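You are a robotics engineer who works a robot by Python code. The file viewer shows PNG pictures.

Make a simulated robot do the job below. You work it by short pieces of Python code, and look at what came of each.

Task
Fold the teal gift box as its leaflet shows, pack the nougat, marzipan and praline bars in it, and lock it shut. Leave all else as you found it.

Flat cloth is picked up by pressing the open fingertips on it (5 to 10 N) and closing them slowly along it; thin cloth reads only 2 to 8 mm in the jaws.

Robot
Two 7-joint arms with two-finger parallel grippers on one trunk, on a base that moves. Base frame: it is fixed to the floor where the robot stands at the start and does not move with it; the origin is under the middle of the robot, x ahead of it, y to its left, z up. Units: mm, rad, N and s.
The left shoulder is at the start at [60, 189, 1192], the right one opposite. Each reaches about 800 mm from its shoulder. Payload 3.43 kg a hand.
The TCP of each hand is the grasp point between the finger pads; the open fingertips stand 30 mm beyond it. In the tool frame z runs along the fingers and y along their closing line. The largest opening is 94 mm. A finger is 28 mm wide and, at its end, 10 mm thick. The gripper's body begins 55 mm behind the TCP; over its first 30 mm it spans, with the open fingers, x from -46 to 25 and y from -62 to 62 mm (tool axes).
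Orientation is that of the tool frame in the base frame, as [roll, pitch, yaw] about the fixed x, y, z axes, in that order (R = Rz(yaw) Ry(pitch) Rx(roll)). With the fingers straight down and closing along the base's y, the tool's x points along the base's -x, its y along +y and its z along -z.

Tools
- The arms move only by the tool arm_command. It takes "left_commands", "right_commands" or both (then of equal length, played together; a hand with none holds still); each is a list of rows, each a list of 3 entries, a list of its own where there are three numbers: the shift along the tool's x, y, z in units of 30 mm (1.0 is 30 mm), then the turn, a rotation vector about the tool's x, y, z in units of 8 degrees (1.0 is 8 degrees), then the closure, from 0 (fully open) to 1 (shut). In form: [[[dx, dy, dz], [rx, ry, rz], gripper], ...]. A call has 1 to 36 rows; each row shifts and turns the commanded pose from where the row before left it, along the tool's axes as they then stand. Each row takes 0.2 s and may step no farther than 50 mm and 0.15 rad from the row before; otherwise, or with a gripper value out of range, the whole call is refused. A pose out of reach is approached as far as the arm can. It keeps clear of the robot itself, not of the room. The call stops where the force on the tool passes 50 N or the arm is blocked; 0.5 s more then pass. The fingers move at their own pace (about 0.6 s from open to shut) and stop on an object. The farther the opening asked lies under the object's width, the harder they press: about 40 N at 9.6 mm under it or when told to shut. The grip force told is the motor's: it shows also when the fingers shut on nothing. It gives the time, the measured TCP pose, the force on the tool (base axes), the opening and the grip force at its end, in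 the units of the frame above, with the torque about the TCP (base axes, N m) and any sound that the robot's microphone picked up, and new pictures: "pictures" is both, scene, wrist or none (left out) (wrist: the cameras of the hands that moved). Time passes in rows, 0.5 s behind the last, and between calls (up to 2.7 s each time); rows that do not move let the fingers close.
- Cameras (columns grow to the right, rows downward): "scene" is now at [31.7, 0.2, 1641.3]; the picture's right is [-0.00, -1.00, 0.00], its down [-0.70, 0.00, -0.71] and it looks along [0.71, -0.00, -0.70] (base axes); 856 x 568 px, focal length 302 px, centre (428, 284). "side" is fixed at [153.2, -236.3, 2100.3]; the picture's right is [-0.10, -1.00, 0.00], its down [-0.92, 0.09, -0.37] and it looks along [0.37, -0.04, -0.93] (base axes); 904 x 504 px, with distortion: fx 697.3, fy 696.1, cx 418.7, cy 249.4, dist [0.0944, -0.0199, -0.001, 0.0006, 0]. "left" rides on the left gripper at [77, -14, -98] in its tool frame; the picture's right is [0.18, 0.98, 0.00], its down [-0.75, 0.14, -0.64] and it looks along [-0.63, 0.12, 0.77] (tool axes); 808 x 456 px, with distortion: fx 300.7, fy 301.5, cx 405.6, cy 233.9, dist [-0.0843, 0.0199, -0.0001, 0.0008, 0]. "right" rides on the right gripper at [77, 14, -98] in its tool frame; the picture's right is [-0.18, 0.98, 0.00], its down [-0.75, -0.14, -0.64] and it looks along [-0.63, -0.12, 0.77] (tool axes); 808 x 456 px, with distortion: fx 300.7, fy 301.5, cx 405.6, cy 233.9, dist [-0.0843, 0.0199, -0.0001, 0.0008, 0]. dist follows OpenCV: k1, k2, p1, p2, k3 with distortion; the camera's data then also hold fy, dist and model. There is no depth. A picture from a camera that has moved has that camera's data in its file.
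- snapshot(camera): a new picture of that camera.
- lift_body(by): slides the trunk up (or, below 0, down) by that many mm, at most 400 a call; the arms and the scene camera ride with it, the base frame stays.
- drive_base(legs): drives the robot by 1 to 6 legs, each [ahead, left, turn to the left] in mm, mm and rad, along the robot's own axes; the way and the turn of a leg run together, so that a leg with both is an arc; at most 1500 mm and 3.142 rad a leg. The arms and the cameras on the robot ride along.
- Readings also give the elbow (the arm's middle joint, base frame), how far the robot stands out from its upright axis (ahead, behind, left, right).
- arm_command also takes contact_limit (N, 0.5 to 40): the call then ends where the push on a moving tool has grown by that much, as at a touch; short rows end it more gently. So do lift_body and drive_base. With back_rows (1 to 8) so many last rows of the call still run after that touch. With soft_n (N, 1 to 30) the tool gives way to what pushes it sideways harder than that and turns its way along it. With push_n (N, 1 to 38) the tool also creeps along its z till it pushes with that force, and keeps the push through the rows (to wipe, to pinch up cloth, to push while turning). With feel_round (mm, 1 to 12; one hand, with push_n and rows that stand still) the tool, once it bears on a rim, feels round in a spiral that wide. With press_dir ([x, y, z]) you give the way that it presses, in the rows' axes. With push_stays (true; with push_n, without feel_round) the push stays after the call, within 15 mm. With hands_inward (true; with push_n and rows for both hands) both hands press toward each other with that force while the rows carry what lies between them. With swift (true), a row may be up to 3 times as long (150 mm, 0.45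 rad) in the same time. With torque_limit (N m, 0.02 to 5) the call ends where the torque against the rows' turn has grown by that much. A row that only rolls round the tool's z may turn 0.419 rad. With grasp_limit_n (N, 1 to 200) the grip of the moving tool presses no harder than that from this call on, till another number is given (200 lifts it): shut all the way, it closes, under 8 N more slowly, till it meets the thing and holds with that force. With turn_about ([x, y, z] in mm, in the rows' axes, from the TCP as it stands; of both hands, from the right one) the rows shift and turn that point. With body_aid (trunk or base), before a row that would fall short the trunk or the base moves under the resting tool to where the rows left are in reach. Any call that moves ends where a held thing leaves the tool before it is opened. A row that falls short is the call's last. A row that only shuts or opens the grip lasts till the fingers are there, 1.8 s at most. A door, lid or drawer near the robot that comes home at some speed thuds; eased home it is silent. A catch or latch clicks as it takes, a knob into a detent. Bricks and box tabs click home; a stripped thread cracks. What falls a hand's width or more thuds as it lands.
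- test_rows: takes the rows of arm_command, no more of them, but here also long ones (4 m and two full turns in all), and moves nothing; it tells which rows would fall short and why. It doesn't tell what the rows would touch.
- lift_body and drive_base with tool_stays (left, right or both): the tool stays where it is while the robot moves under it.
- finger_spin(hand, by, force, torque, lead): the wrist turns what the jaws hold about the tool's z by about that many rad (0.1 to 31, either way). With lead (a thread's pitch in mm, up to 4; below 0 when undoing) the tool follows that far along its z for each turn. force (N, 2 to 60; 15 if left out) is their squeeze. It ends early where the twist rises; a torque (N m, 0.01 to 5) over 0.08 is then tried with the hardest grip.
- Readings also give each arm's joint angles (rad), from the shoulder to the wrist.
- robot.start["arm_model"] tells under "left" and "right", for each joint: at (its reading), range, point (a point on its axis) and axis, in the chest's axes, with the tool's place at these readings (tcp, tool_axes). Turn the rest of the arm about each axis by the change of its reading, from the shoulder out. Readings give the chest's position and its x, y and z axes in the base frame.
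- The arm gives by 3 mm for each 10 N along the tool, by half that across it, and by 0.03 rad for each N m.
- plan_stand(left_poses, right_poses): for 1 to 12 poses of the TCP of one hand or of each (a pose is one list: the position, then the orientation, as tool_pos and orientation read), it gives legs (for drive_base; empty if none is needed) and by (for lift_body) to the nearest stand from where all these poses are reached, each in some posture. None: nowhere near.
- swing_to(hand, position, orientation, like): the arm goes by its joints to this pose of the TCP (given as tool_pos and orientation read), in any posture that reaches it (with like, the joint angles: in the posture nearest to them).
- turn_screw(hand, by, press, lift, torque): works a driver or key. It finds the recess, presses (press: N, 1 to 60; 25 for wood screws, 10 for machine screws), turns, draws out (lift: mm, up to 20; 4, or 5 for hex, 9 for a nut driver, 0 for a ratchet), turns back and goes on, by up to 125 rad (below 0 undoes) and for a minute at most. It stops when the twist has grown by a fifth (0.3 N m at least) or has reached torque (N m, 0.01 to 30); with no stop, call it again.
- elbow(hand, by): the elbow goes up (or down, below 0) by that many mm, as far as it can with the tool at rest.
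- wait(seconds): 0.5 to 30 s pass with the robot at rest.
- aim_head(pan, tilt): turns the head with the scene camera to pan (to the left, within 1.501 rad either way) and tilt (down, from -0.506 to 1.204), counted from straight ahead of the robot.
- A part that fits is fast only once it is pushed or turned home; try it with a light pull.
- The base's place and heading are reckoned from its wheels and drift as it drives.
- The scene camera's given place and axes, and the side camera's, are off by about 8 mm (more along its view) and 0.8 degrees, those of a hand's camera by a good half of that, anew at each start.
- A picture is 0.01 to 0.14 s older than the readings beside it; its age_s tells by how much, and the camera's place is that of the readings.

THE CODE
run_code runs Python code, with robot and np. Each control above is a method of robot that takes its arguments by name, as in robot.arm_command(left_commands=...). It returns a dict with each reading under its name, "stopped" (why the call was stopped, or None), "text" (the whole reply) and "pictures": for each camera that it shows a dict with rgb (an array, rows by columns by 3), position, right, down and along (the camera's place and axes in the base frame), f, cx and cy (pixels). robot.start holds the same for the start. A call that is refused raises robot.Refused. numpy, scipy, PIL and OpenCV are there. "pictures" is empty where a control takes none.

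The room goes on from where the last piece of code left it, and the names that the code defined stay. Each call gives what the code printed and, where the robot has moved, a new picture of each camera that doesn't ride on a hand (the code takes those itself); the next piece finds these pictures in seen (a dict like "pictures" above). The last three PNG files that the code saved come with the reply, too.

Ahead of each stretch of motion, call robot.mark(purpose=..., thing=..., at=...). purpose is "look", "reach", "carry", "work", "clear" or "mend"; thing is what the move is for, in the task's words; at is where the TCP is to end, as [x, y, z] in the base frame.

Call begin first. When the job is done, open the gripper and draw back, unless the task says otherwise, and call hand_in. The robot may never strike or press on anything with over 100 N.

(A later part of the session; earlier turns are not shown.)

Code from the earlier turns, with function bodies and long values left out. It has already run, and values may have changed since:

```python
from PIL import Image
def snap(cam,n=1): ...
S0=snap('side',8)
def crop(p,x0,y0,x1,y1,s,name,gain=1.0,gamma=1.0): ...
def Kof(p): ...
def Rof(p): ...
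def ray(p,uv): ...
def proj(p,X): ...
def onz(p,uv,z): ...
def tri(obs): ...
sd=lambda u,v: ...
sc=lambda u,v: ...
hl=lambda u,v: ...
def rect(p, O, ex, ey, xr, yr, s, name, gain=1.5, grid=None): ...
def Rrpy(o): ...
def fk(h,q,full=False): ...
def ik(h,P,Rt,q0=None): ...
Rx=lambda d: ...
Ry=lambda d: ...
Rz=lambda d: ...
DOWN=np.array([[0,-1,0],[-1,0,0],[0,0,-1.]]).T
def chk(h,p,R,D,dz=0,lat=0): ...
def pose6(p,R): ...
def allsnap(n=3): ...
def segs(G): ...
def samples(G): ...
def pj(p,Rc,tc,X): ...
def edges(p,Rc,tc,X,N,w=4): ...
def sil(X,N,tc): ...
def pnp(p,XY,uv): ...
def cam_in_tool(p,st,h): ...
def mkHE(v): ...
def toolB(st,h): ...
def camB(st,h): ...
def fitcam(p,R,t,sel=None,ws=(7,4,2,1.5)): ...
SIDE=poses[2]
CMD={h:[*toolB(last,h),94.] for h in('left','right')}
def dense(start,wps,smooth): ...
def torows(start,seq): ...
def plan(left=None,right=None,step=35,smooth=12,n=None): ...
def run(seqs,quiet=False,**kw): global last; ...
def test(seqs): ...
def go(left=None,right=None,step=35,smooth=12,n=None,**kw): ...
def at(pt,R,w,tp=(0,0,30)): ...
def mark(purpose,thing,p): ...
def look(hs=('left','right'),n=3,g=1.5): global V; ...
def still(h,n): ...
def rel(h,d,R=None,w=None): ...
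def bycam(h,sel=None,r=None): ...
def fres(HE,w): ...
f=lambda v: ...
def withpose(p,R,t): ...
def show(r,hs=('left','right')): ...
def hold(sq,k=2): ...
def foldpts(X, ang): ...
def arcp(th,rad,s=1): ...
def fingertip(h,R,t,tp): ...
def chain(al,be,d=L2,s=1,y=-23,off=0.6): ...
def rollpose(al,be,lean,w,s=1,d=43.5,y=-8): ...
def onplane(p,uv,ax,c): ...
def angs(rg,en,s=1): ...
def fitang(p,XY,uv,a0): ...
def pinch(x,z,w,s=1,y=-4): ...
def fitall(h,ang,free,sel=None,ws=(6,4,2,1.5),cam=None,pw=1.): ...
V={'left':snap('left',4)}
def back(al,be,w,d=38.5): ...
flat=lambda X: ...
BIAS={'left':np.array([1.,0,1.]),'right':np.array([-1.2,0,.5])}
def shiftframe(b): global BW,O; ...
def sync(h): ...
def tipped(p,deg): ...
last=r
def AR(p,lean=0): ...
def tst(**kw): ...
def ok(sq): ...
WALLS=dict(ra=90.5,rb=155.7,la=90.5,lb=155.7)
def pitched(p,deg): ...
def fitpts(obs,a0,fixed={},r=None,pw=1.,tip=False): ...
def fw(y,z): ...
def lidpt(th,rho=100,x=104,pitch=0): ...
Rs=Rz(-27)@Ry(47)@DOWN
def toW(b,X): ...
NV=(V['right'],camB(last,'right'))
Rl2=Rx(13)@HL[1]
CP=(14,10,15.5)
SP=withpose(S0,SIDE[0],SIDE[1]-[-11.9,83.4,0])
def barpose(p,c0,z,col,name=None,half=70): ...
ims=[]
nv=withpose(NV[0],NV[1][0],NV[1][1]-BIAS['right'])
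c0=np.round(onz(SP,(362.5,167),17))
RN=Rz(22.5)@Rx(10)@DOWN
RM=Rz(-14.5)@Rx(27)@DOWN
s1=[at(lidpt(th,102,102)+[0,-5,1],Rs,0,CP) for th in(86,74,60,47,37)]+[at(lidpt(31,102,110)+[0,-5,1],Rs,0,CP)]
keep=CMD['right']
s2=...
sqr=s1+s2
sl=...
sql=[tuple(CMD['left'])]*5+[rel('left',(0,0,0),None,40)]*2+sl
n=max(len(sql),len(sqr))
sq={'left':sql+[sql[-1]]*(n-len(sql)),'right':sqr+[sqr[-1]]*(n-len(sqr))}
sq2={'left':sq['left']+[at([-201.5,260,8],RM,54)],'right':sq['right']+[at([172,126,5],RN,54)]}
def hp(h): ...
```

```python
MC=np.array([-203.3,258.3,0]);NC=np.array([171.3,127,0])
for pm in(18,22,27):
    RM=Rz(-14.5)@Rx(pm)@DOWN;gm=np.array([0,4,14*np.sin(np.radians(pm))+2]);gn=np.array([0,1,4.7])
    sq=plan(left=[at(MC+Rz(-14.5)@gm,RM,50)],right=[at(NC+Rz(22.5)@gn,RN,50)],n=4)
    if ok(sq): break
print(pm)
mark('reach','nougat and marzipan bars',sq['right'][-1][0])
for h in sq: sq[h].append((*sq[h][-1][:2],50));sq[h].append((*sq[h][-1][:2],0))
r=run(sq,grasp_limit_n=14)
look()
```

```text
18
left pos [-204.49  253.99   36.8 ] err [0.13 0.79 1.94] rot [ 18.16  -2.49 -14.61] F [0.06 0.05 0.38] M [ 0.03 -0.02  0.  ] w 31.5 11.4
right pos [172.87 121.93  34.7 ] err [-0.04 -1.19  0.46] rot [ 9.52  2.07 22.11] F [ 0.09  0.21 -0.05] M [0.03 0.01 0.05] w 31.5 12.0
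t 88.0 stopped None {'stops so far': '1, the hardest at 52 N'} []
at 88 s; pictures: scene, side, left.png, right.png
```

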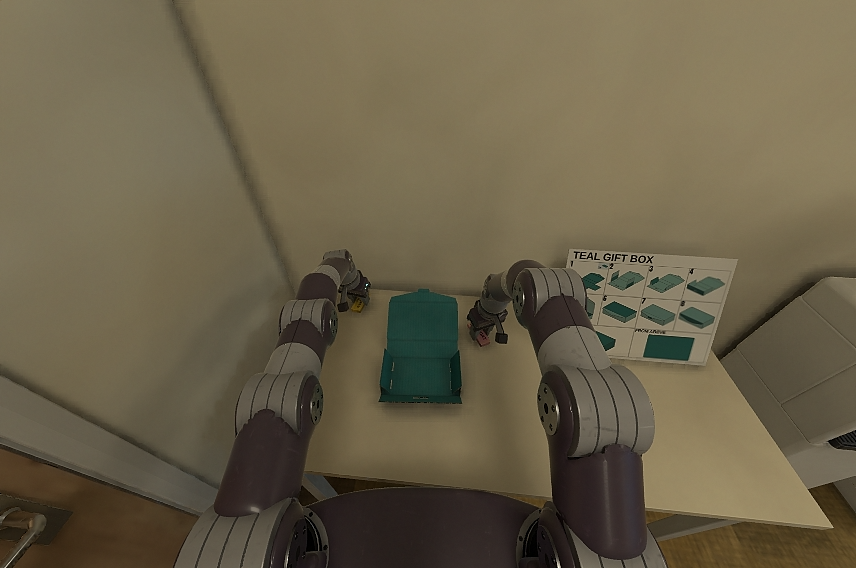

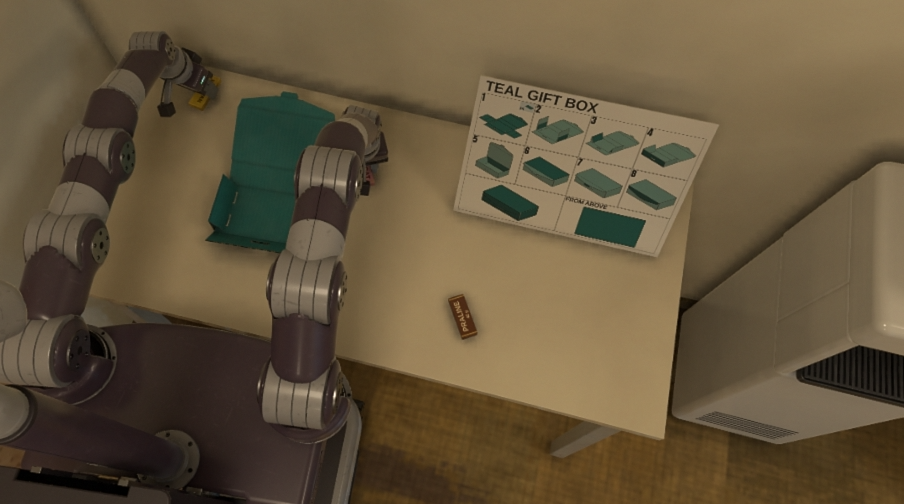

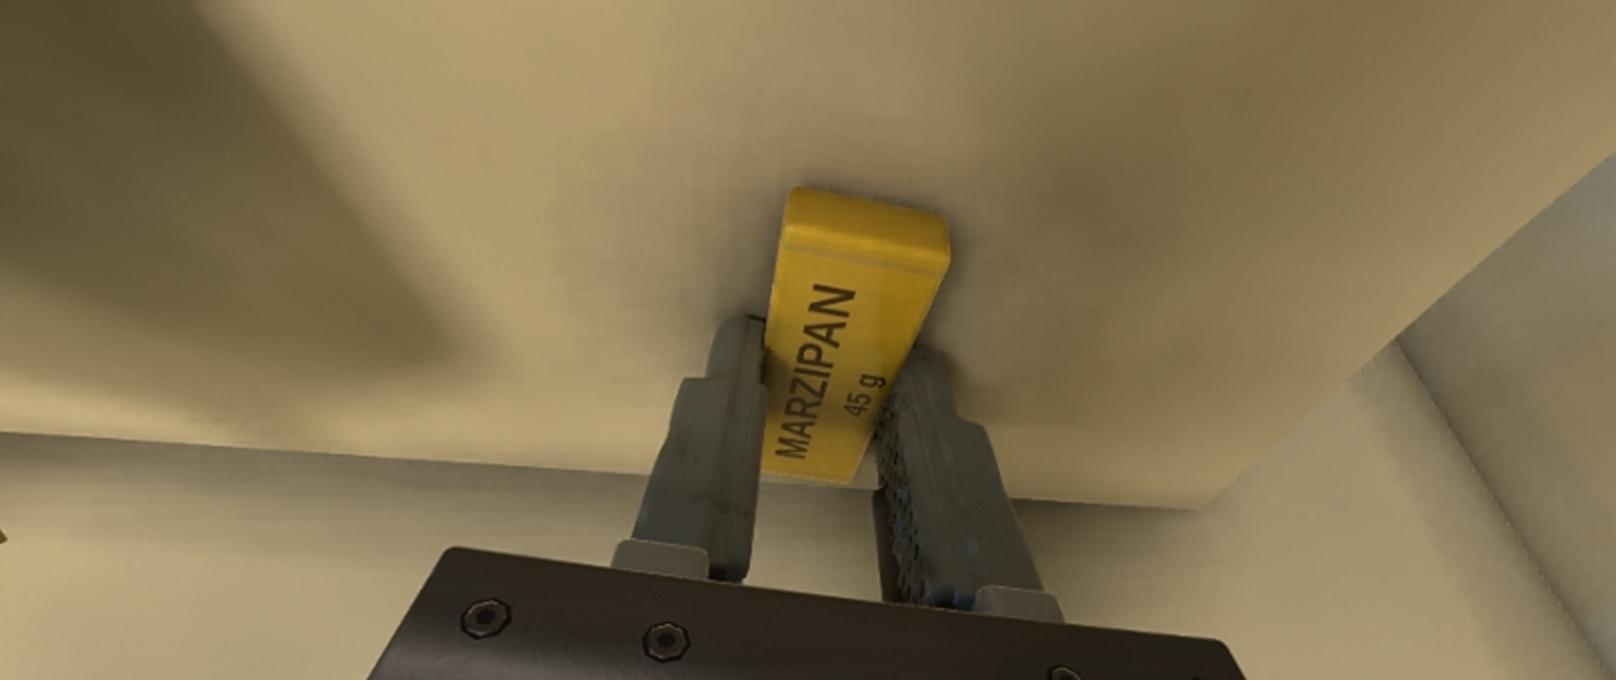

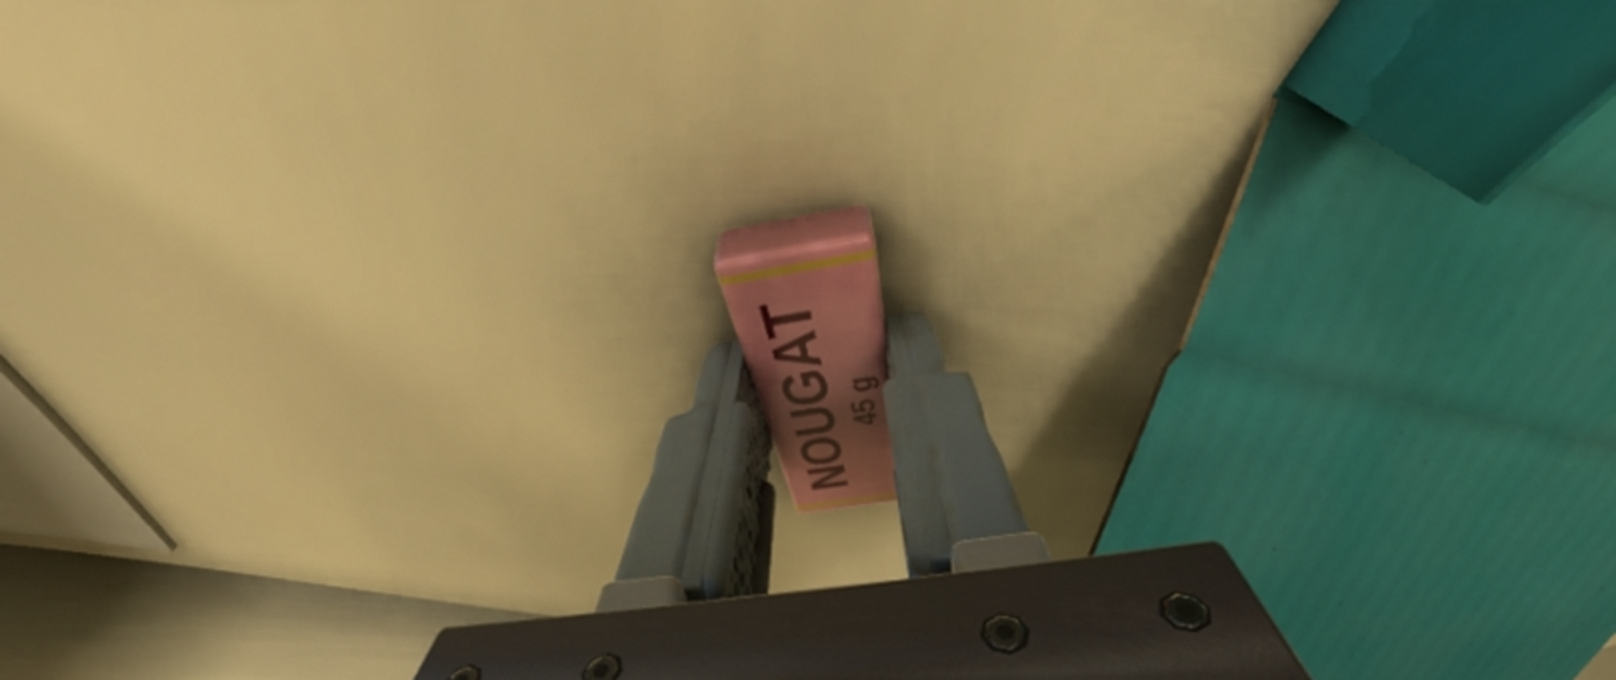

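```python
RN0=Rx(10)@DOWN;RM0=Rx(18)@DOWN
sq=plan(left=[at(np.array([-205,245,30])+gm,RM,0),at(np.array([-212,120,68])+gm,RM0,0),at(np.array([-200,0,68])+gm,RM0,0)],
        right=[at(np.array([178,115,35])+gn,RN,0),at(np.array([170,15,72])+gn,RN0,0),at(np.array([15,-2,70])+gn,RN0,0),at(np.array([-2,-2,40])+gn,RN0,0)],step=36,smooth=10)
if ok(sq):
    mark('carry','nougat bar',at(np.array([-2,-2,1.5])+gn,RN0,0)[0])
    r=run(sq)
    look()
```

```text
left pos [-198.93   -3.82  103.8 ] err [1.07 1.46 0.94] rot [18.16 -0.26 -0.03] F [-0.75  0.13 -1.  ] M [0.01 0.01 0.  ] w 31.5 11.4
right pos [-2.74 -3.9  74.8 ] err [-0.74  2.31  0.56] rot [ 9.85 -0.11 -0.22] F [-0.36 -0.19 -0.1 ] M [ 0.01 -0.03 -0.01] w 31.5 11.6
t 91.4 stopped None {'stops so far': '1, the hardest at 52 N'} []
at 91 s; pictures: scene, side, left.png, right.png
```

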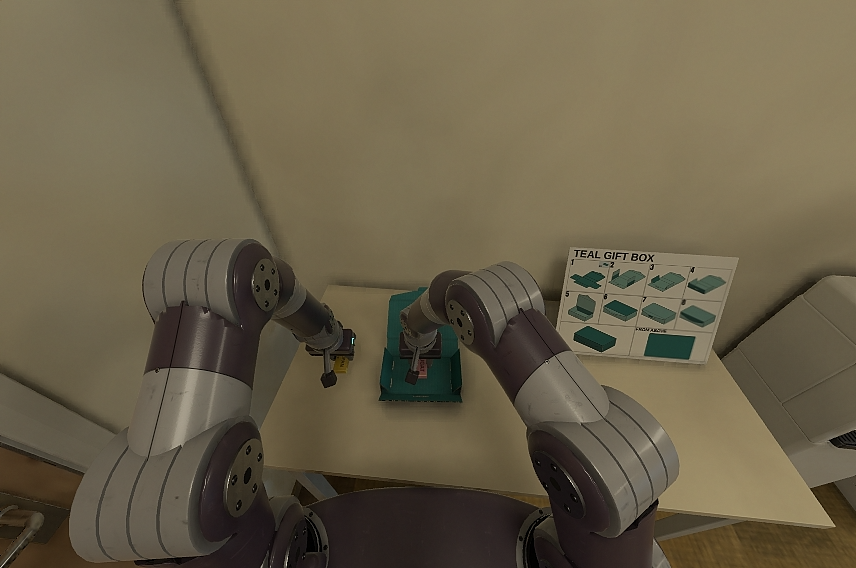

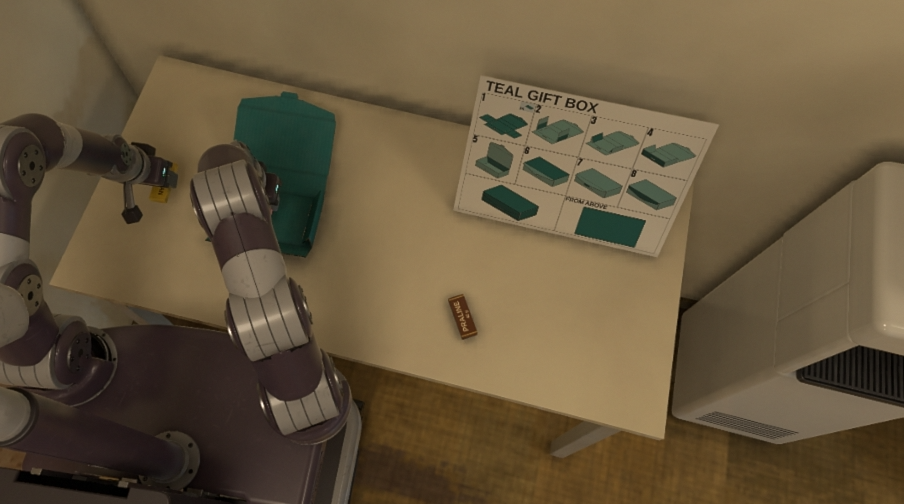

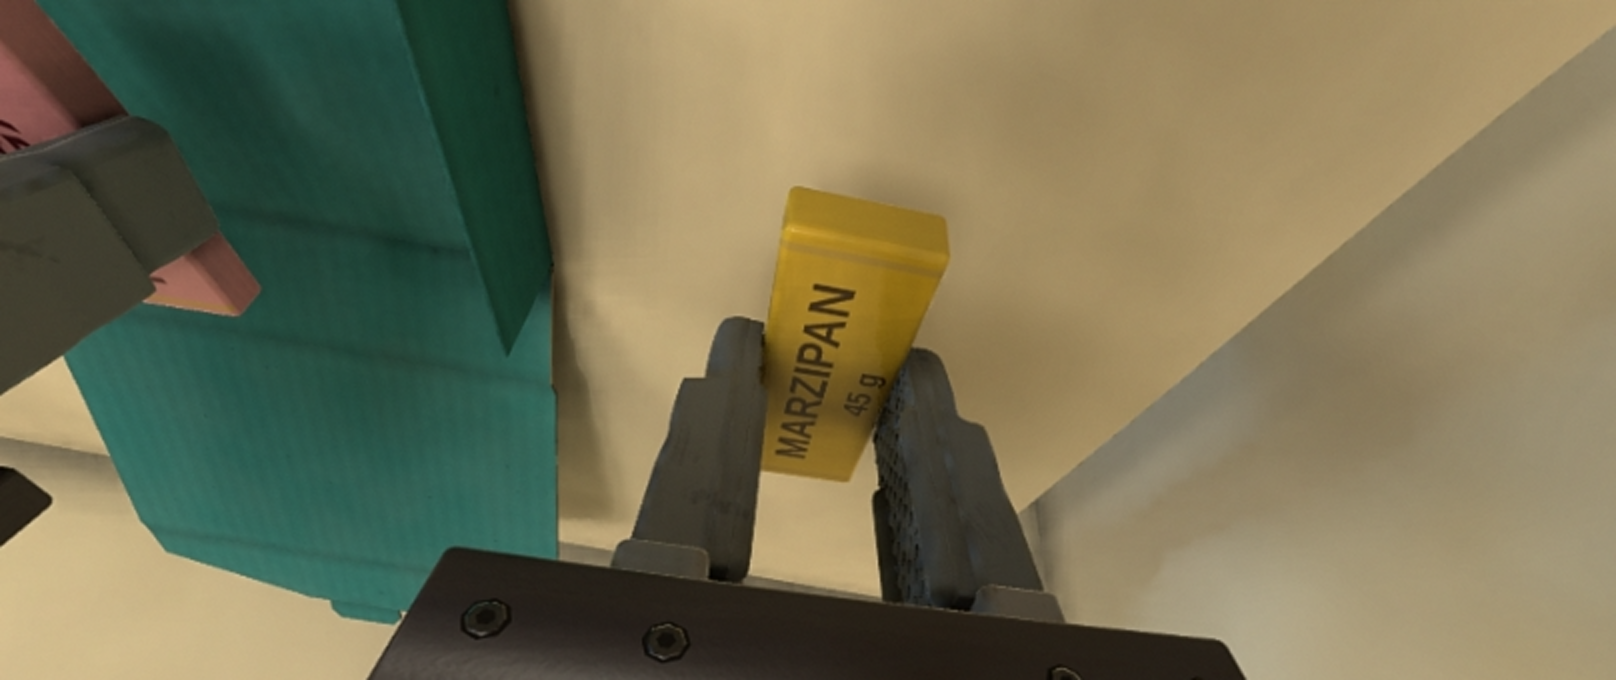

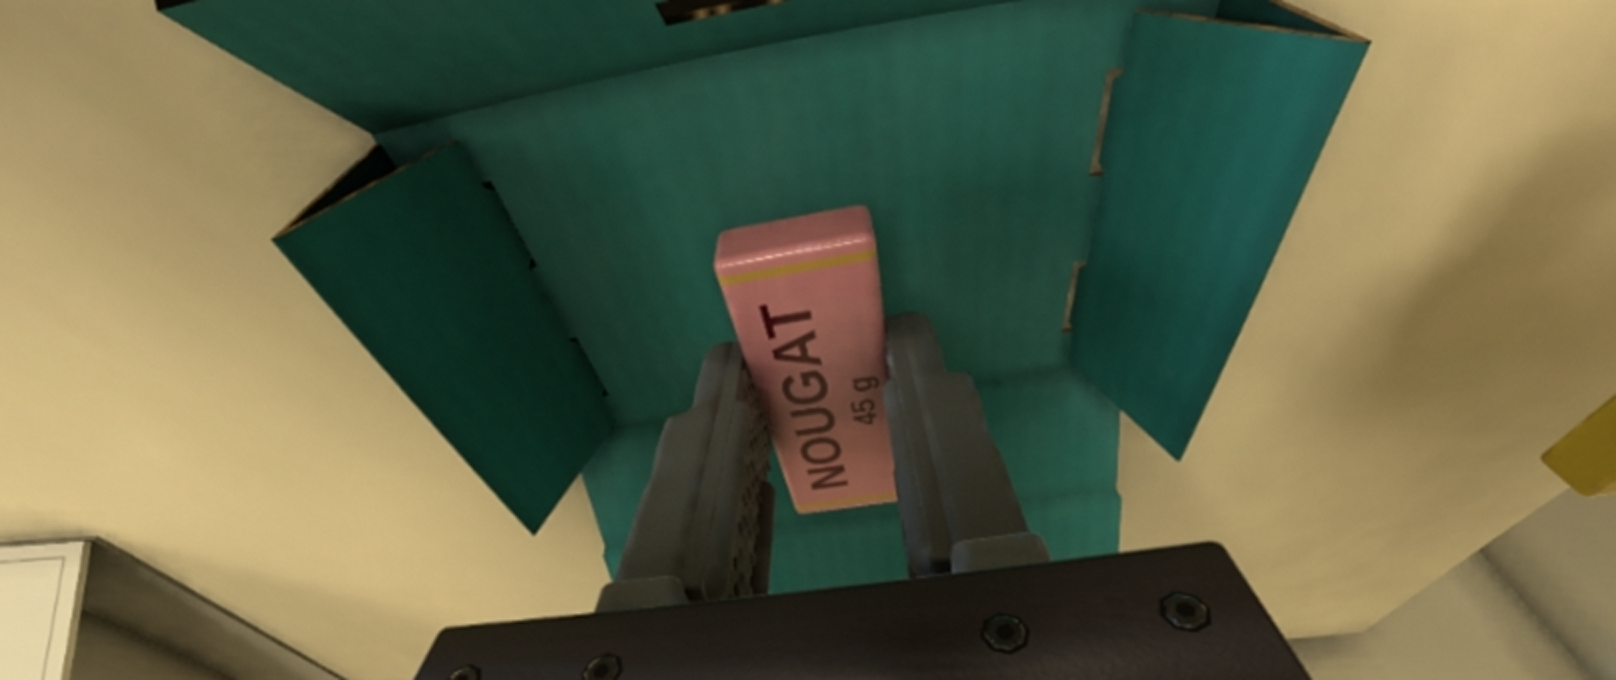

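```python
b,a,c=fitpts({'right':[((149.5,-54.1),(275,238)),((149.5,54.1),(534,533)),((-149.5,-54.1),(1368,41)),((-149.5,54.1),(1179,459)),((102,-56),(373,133)),((-199.4,-51.1),(1139,12)),((102,-103),(158,8)),((-104,107),(1121,497))],
 'left':[((-149.5,54.1),(509,355)),((-104,107),(556,394)),((104,219),(140,520)),((97.5,234.5),(167,550)),((18,251.5),(331,599))]},dict(b=38,l=0,f=45),WALLS)
print(foldpts([(0,264,0),(0,251.5,0),(0,220,0)],a))
PC=Rz(-b[2])@(np.array([423,-169.5,0])-[b[0],b[1],0]);RP=Rz(27-b[2])@DOWN
shiftframe(b);LID=a
tn=at(np.array([0,2.5,1.6])+gn,RN0,0)
mark('carry','nougat bar',tn[0])
sq=plan(right=[tn],n=4);sq['right']+=[tn,(tn[0],RN0,40)]
r=run(sq)
sqr=plan(right=[at([8,0,68],RN0,42),at([160,-30,72],Rz(5)@Rx(5)@DOWN,54),at(PC+[-10,3,62],RP,54),at(PC+[0,0,42],RP,54)],step=42,smooth=10)['right']
tm=at(np.array([-47,2.5,1.2])+gm,RM0,0)
sql=[tuple(CMD['left'])]*4+plan(left=[at(np.array([-52,2.5,68])+gm,RM0,0),at(np.array([-47,2.5,30])+gm,RM0,0)],n=len(sqr)-4,smooth=8)['left']
sq={'left':sql,'right':sqr}
if ok(sq):
    mark('carry','marzipan bar',tm[0])
    r=run(sq)
    look()
```

```text
blank x,y,yaw,z,pitch,roll [-0.95 -7.02 -1.83  0.   -0.    0.  ] {'b': 30.3, 'l': -4.3, 'f': 45.2} res [ 0.1 -1.4  0.5  1.   0.2  0.5 -0.1  0.9  1.2 -0.1 -1.7  0.1 -0.8  0.2  1.7 -1.2 -0.2  0.8  0.2 -0.7  0.5  1.4 -0.5 -0.6 -0.2 -0.7]
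right tcp in blank [-1.26  2.7  73.65]
left tcp in blank [-198.43   -2.36  103.78]
[[  0.   241.49  94.46]
 [  0.   230.25  88.99]
 [  0.   201.93  75.19]]
left pos [-198.01   -3.04  103.5 ] err [0.99 1.59 0.64] rot [18.17  0.03  1.79] F [ 0.06 -0.17 -0.65] M [ 0.02 -0.    0.  ] w 31.5 11.7
right pos [-0.65 -2.51 34.1 ] err [-0.65 -0.8  -1.74] rot [ 9.68  0.03 -0.04] F [0.06 0.12 1.62] M [0.02 0.01 0.01] w 40.6 0.1
t 92.9 stopped None {'stops so far': '1, the hardest at 52 N'} []
left pos [-44.55  -5.88  67.5 ] err [ 2.45 -3.11  2.64] rot [18.22 -0.04  0.29] F [-0.69  0.22 -0.1 ] M [-0.01  0.01  0.01] w 31.5 11.8
right pos [ 428.15 -150.78   72.8 ] err [-0.78 -1.95  0.8 ] rot [-0.12  0.24 28.56] F [-0.25  0.14  0.5 ] M [-0.01 -0.01 -0.01] w 54.7 0.1
t 96.9 stopped None {'stops so far': '1, the hardest at 52 N'} []
at 97 s; pictures: scene, side, left.png, right.png
```

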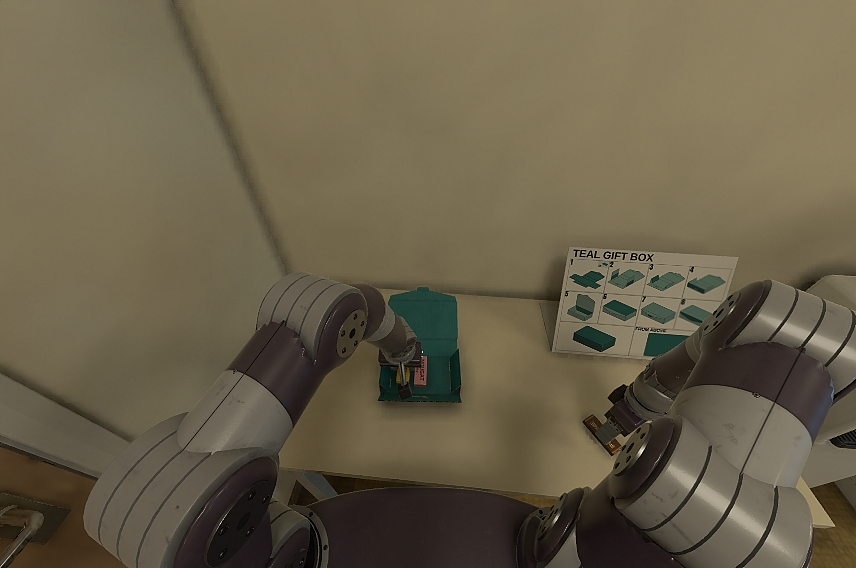

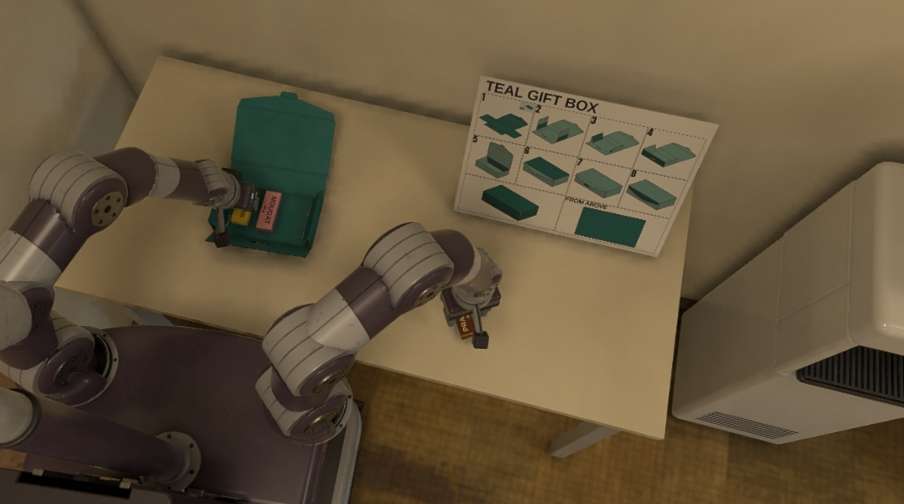

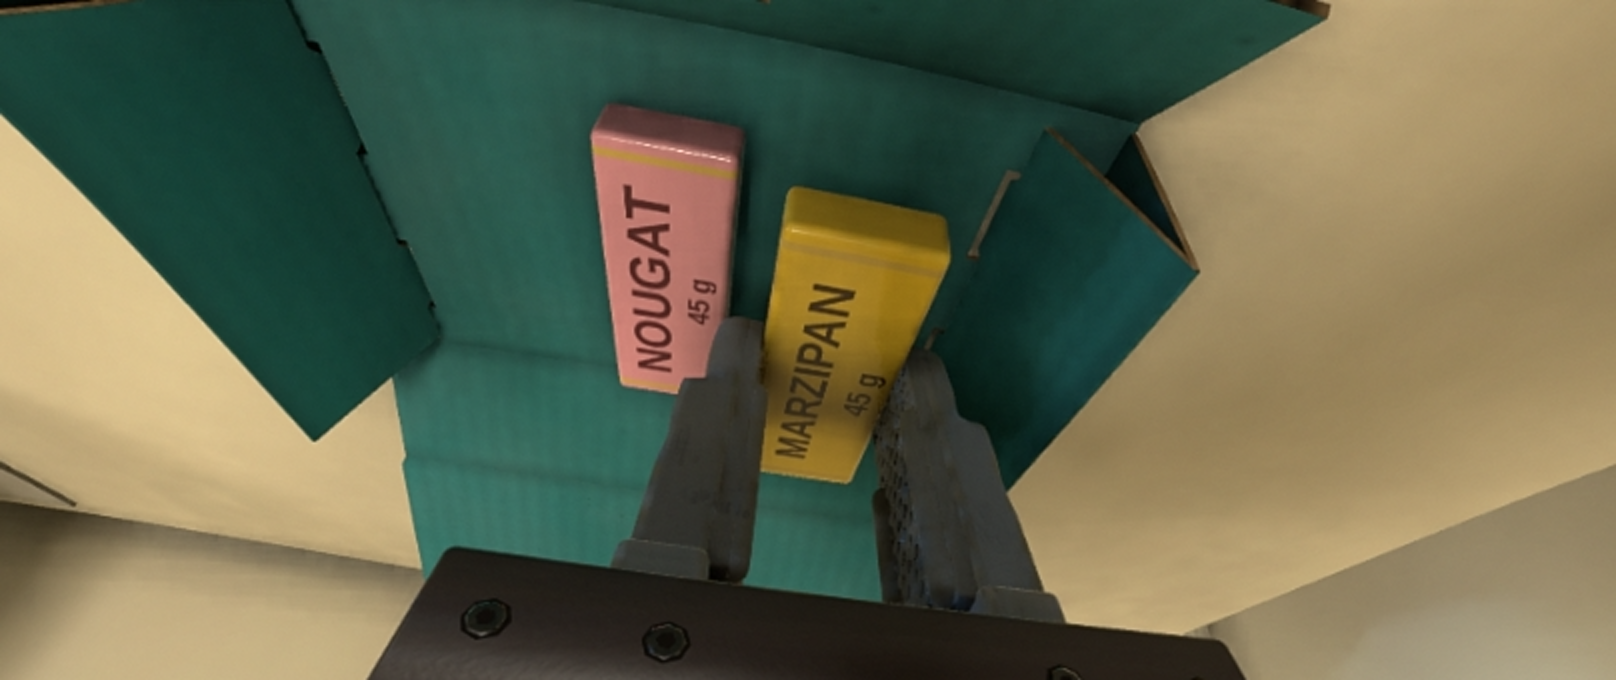

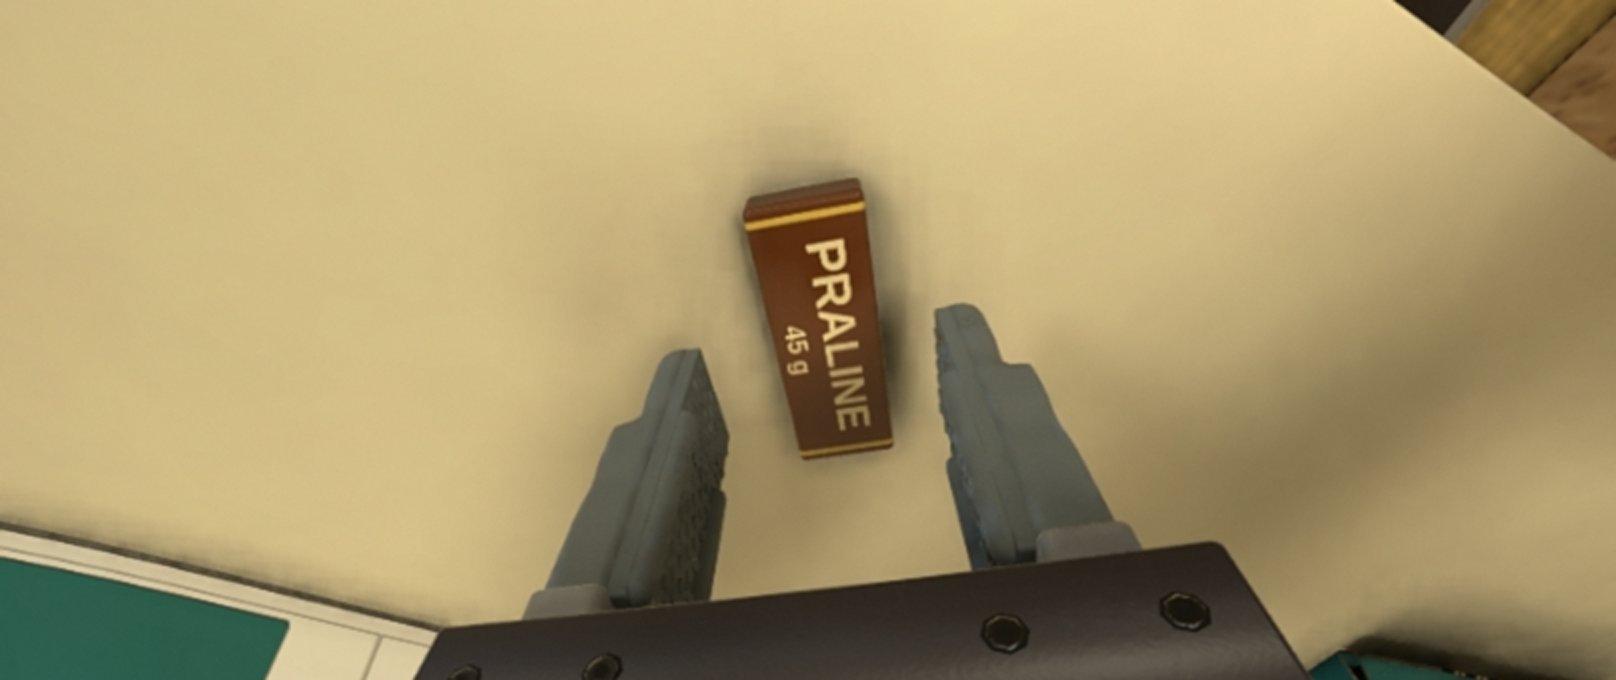

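```python
import inspect
print(CMD)
print(tm,gm,gn,PC)
look(['left','right'])
```

```text
{'left': [array([-47.  ,  -2.77,  64.86]), array([[ 0.  , -1.  ,  0.  ],
       [-0.95,  0.  ,  0.31],
       [-0.31,  0.  , -0.95]]), 0.0], 'right': [array([ 428.93, -148.83,   72.  ]), array([[ 0.48, -0.88,  0.  ],
       [-0.88, -0.48, -0.  ],
       [ 0.  ,  0.  , -1.  ]]), 54.0]}
(array([-47.  ,  -2.77,  36.06]), array([[ 0.  , -1.  ,  0.  ],
       [-0.95,  0.  ,  0.31],
       [-0.31,  0.  , -0.95]]), 0) [0.   4.   6.33] [0.  1.  4.7] [ 428.93 -148.83    0.  ]
at 97 s; pictures: left.png, right.png
```

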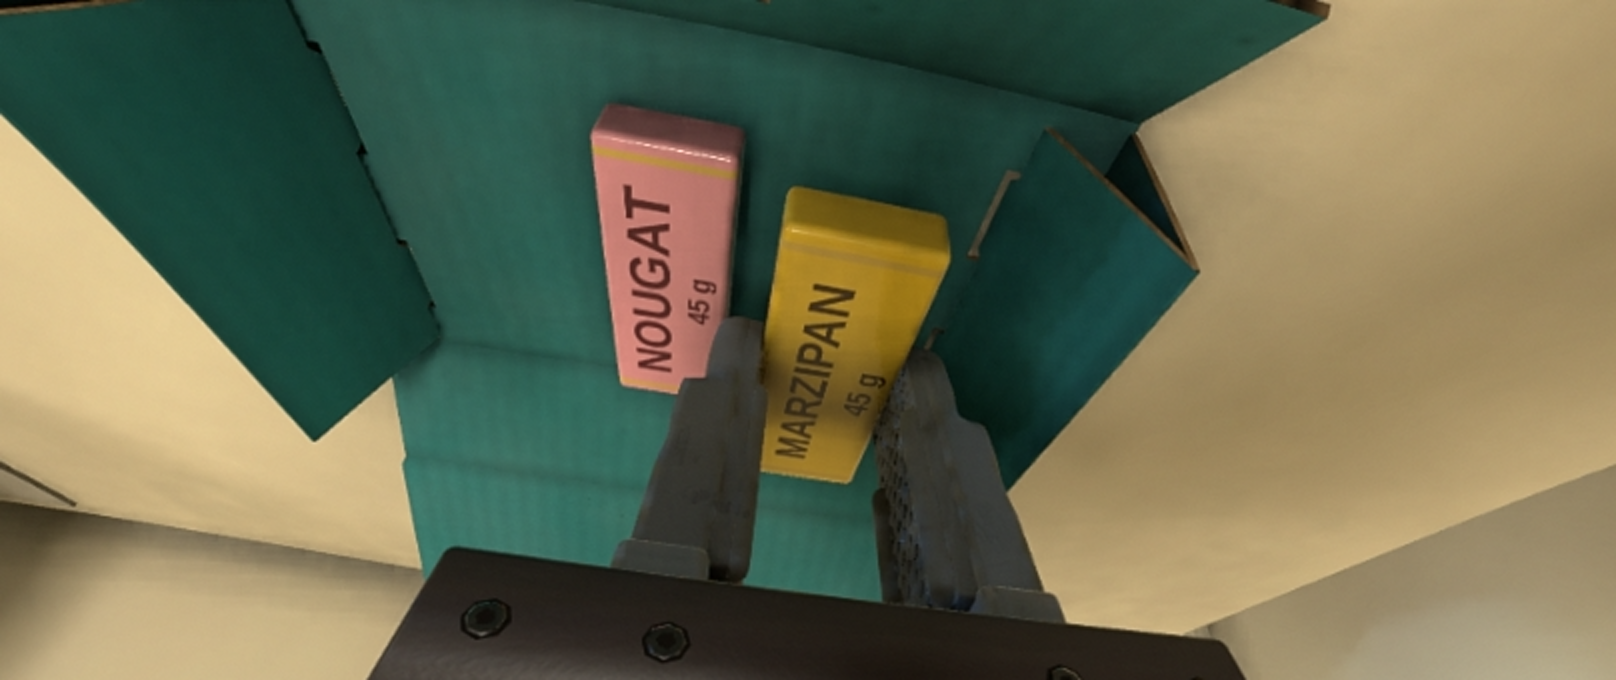

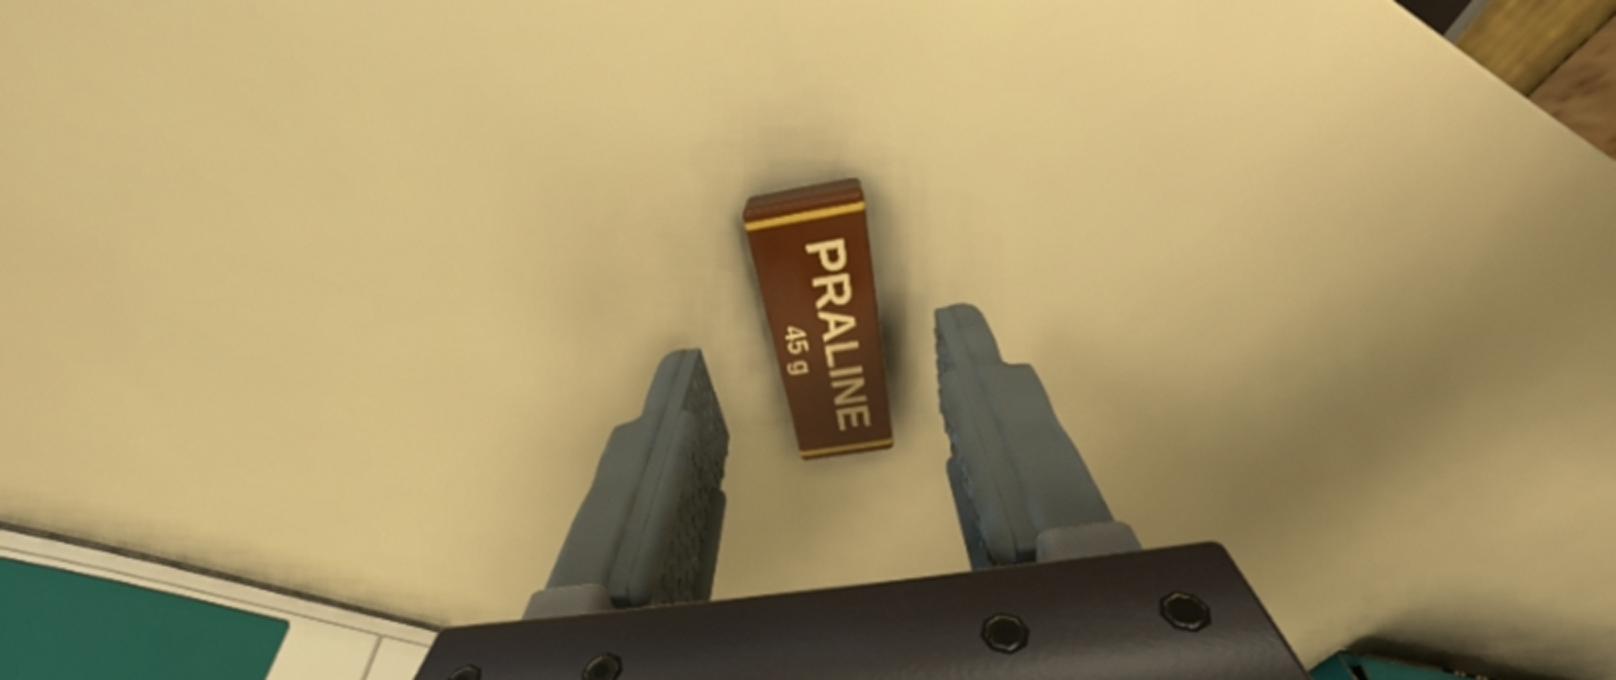

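```python
tm2=(tm[0]+np.array([-1.8,2.5,-1.8]),tm[1],0)
tp_=at([PC[0],PC[1]+1,3],RP,54)
mark('carry','marzipan bar',tm2[0])
sq=plan(left=[tm2],right=[tp_],n=4)
if ok(sq): run(sq,contact_limit=6)
look()
```

```text
left pos [-46.91  -1.14  39.4 ] err [ 1.89 -0.87  5.14] rot [18.22  0.08  0.31] F [ 1.26  1.08 -0.1 ] M [-0.01 -0.01  0.02] w 31.5 11.7
right pos [ 430.63 -149.99   33.9 ] err [ 1.7  -2.16  0.9 ] rot [-0.12  0.24 28.56] F [0.04 0.22 0.  ] M [-0.03 -0.04  0.  ] w 54.7 0.1
t 99.3 stopped stopped in row 4 (left hand): the force on the tool changed by as much as was asked; the commanded pose now lies on the row's line, as far along as the tool got {'stops so far': '1, the hardest at 52 N'} []
at 99 s; pictures: scene, side, left.png, right.png
```

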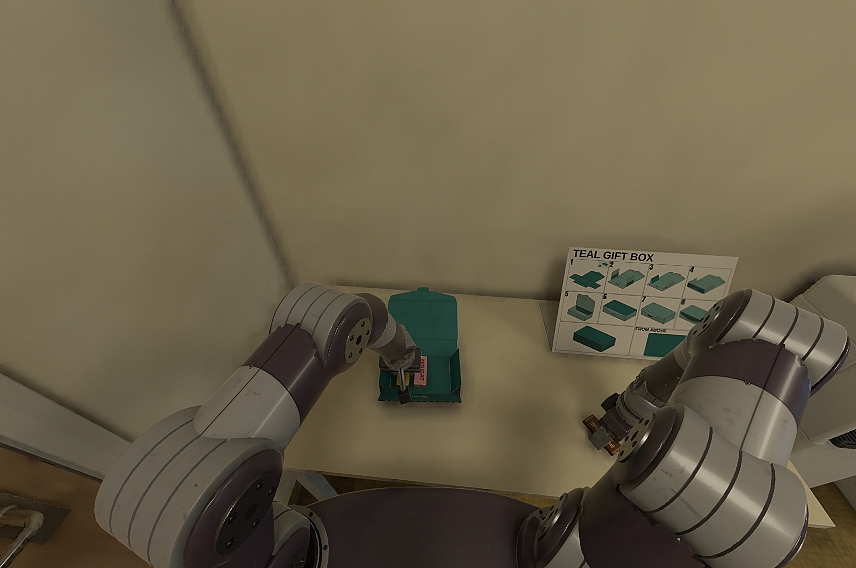

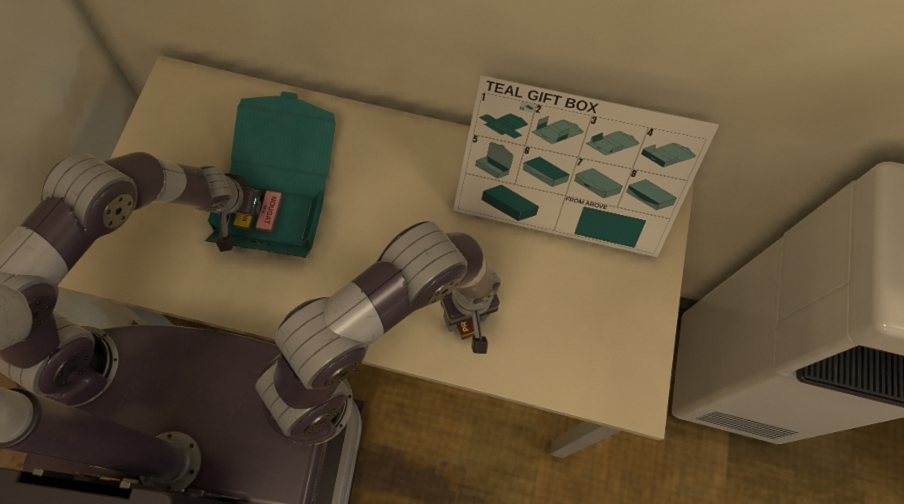

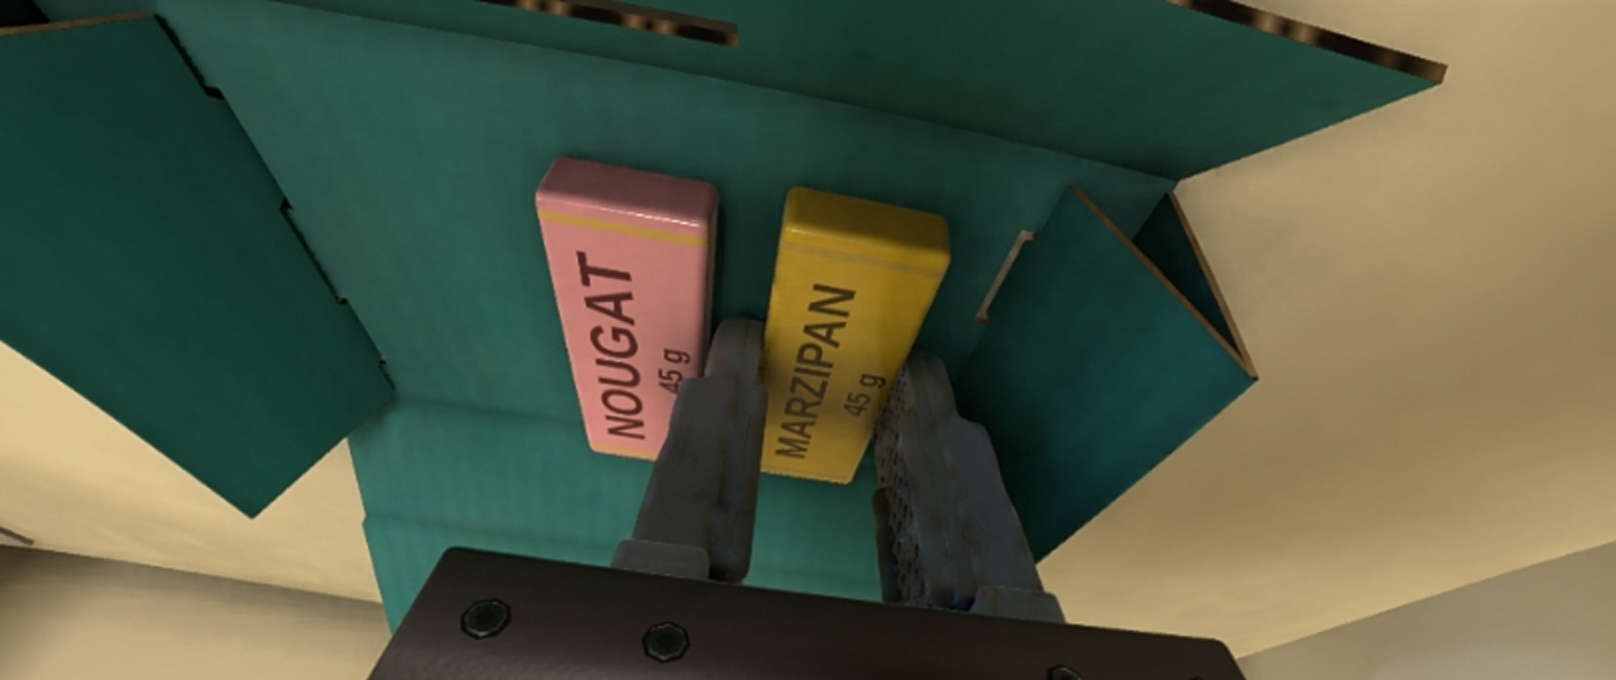

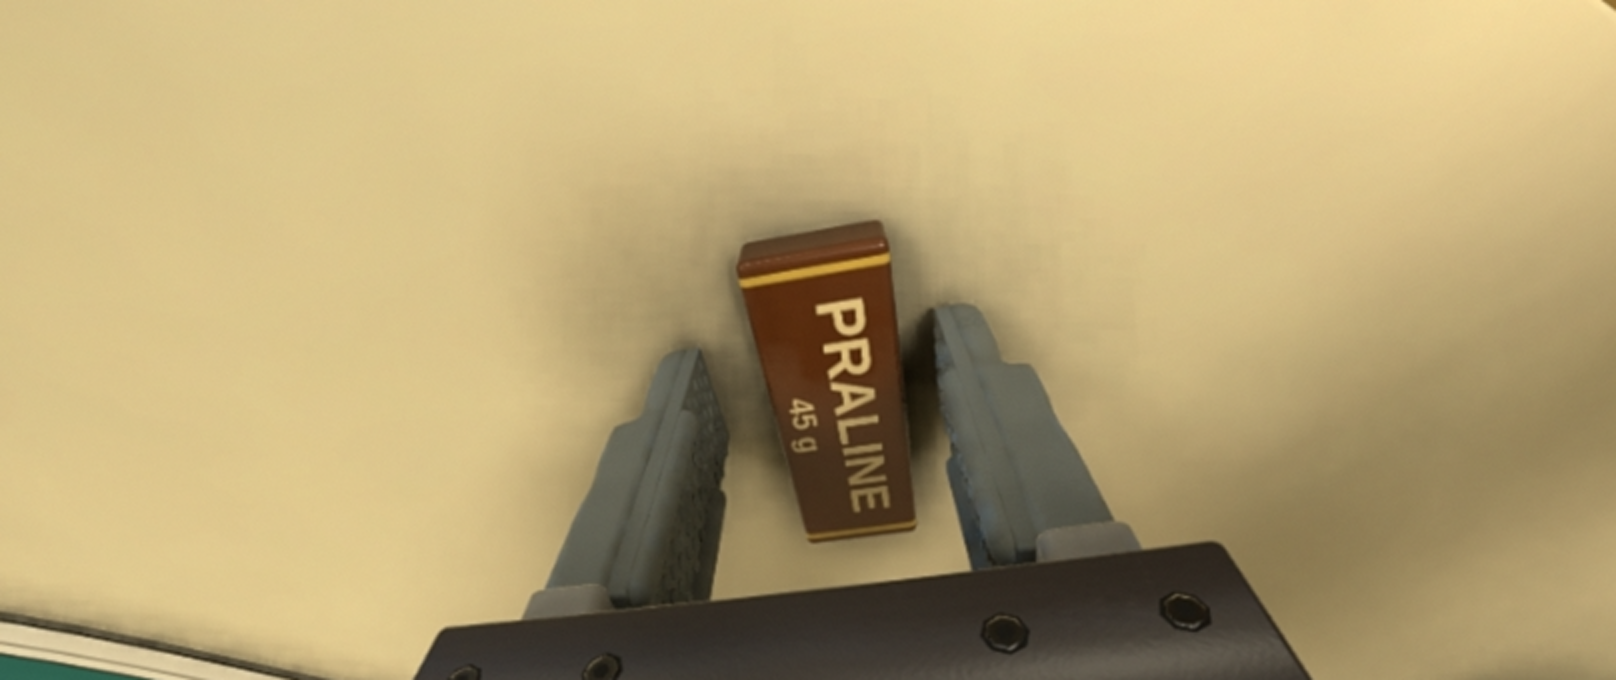

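```python
print(BIAS,WALLS)
p=hp('left')
for uv in [(562,158),(715,186),(793,188),(943,213),(1178,181),(1075,187),(395,400)]:
    print(uv,onz(p,hl(*uv),1.2))
```

```text
{'left': array([1., 0., 1.]), 'right': array([-1.2,  0. ,  0.5])} {'ra': 90.5, 'rb': 155.7, 'la': 90.5, 'lb': 155.7}
(562, 158) [ 12.72 -35.21   1.2 ]
(715, 186) [-17.27 -35.01   1.2 ]
(793, 188) [-32.47 -37.8    1.2 ]
(943, 213) [-62.74 -39.07   1.2 ]
(1178, 181) [-103.19  -56.56    1.2 ]
(1075, 187) [-85.13 -50.54   1.2 ]
(395, 400) [81.15 58.67  1.2 ]
at 99 s; pictures: none, as the robot has not moved
```

```python
mark('reach','praline bar',CMD['right'][0])
r=run({'left':[rel('left',[0,0,0],w=37.5)],'right':[rel('right',[0,0,0],w=0)]})
RB=Ry(-55)@DOWN
gpz=CMD['right'][0][2]
Lw=[rel('left',[0,-4,75]),at([-120,-85,85],Ry(-30)@Rx(8)@DOWN,20),at([-125,-125,40],RB,0)]
Rw=[rel('right',[0,0,70]),(np.array([190,-25,gpz+85.]),Rz(8)@DOWN,0),(np.array([46,2.5,gpz+80.]),DOWN,0),(np.array([46,2.5,gpz+35.]),DOWN,0)]
sq=plan(left=Lw,right=Rw,step=36,smooth=20)
n=len(sq['right']);sl=plan(left=Lw,n=n-5)['left'];sq['left']=sl+[sl[-1]]*5
for a,b in zip(sq['left'],sq['right']): print(a[0],b[0])
print(ok(sq))
```

```text
left pos [-46.21  -2.92  38.6 ] err [ 0.7  -1.78 -0.8 ] rot [18.22  0.08  0.31] F [-0.14 -0.05  0.26] M [ 0.01  0.01 -0.04] w 37.3 0.1
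right pos [ 430.12 -150.03   34.  ] err [-0.51 -0.04  0.1 ] rot [-0.16 -0.07 28.79] F [-0.13  0.02 -0.04] M [-0.01 -0.01 -0.01] w 31.2 11.8
t 101.7 stopped None {'stops so far': '1, the hardest at 52 N'} []
[-46.91  -2.09  57.29] [ 430.61 -149.98   51.65]
[-47.01  -4.09  92.88] [ 428.63 -148.95   85.09]
[-55.49 -13.31 113.38] [ 412.26 -140.45  103.19]
[-75.44 -32.41 113.21] [ 382.39 -124.93  106.89]
[-95.77 -51.83 112.36] [ 350.91 -108.58  108.87]
[-116.1   -71.26  111.51] [319.41 -92.22 110.83]
[-133.58  -89.03  108.18] [287.9  -75.85 112.8 ]
[-139.29  -99.97   94.6 ] [256.4  -59.49 114.76]
[-143.4  -109.98   79.65] [224.89 -43.18 116.71]
[-147.52 -119.99   64.69] [192.81 -28.46 118.13]
[-149.57 -125.     57.21] [158.83 -19.19 117.78]
[-149.57 -125.     57.21] [123.97 -12.39 116.61]
[-149.57 -125.     57.21] [ 89.17  -5.74 115.3 ]
[-149.57 -125.     57.21] [ 58.59   0.1  109.84]
[-149.57 -125.     57.21] [46.78  2.35 85.91]
[-149.57 -125.     57.21] [46.   2.5 68.9]
True
at 102 s; pictures: scene, side
```

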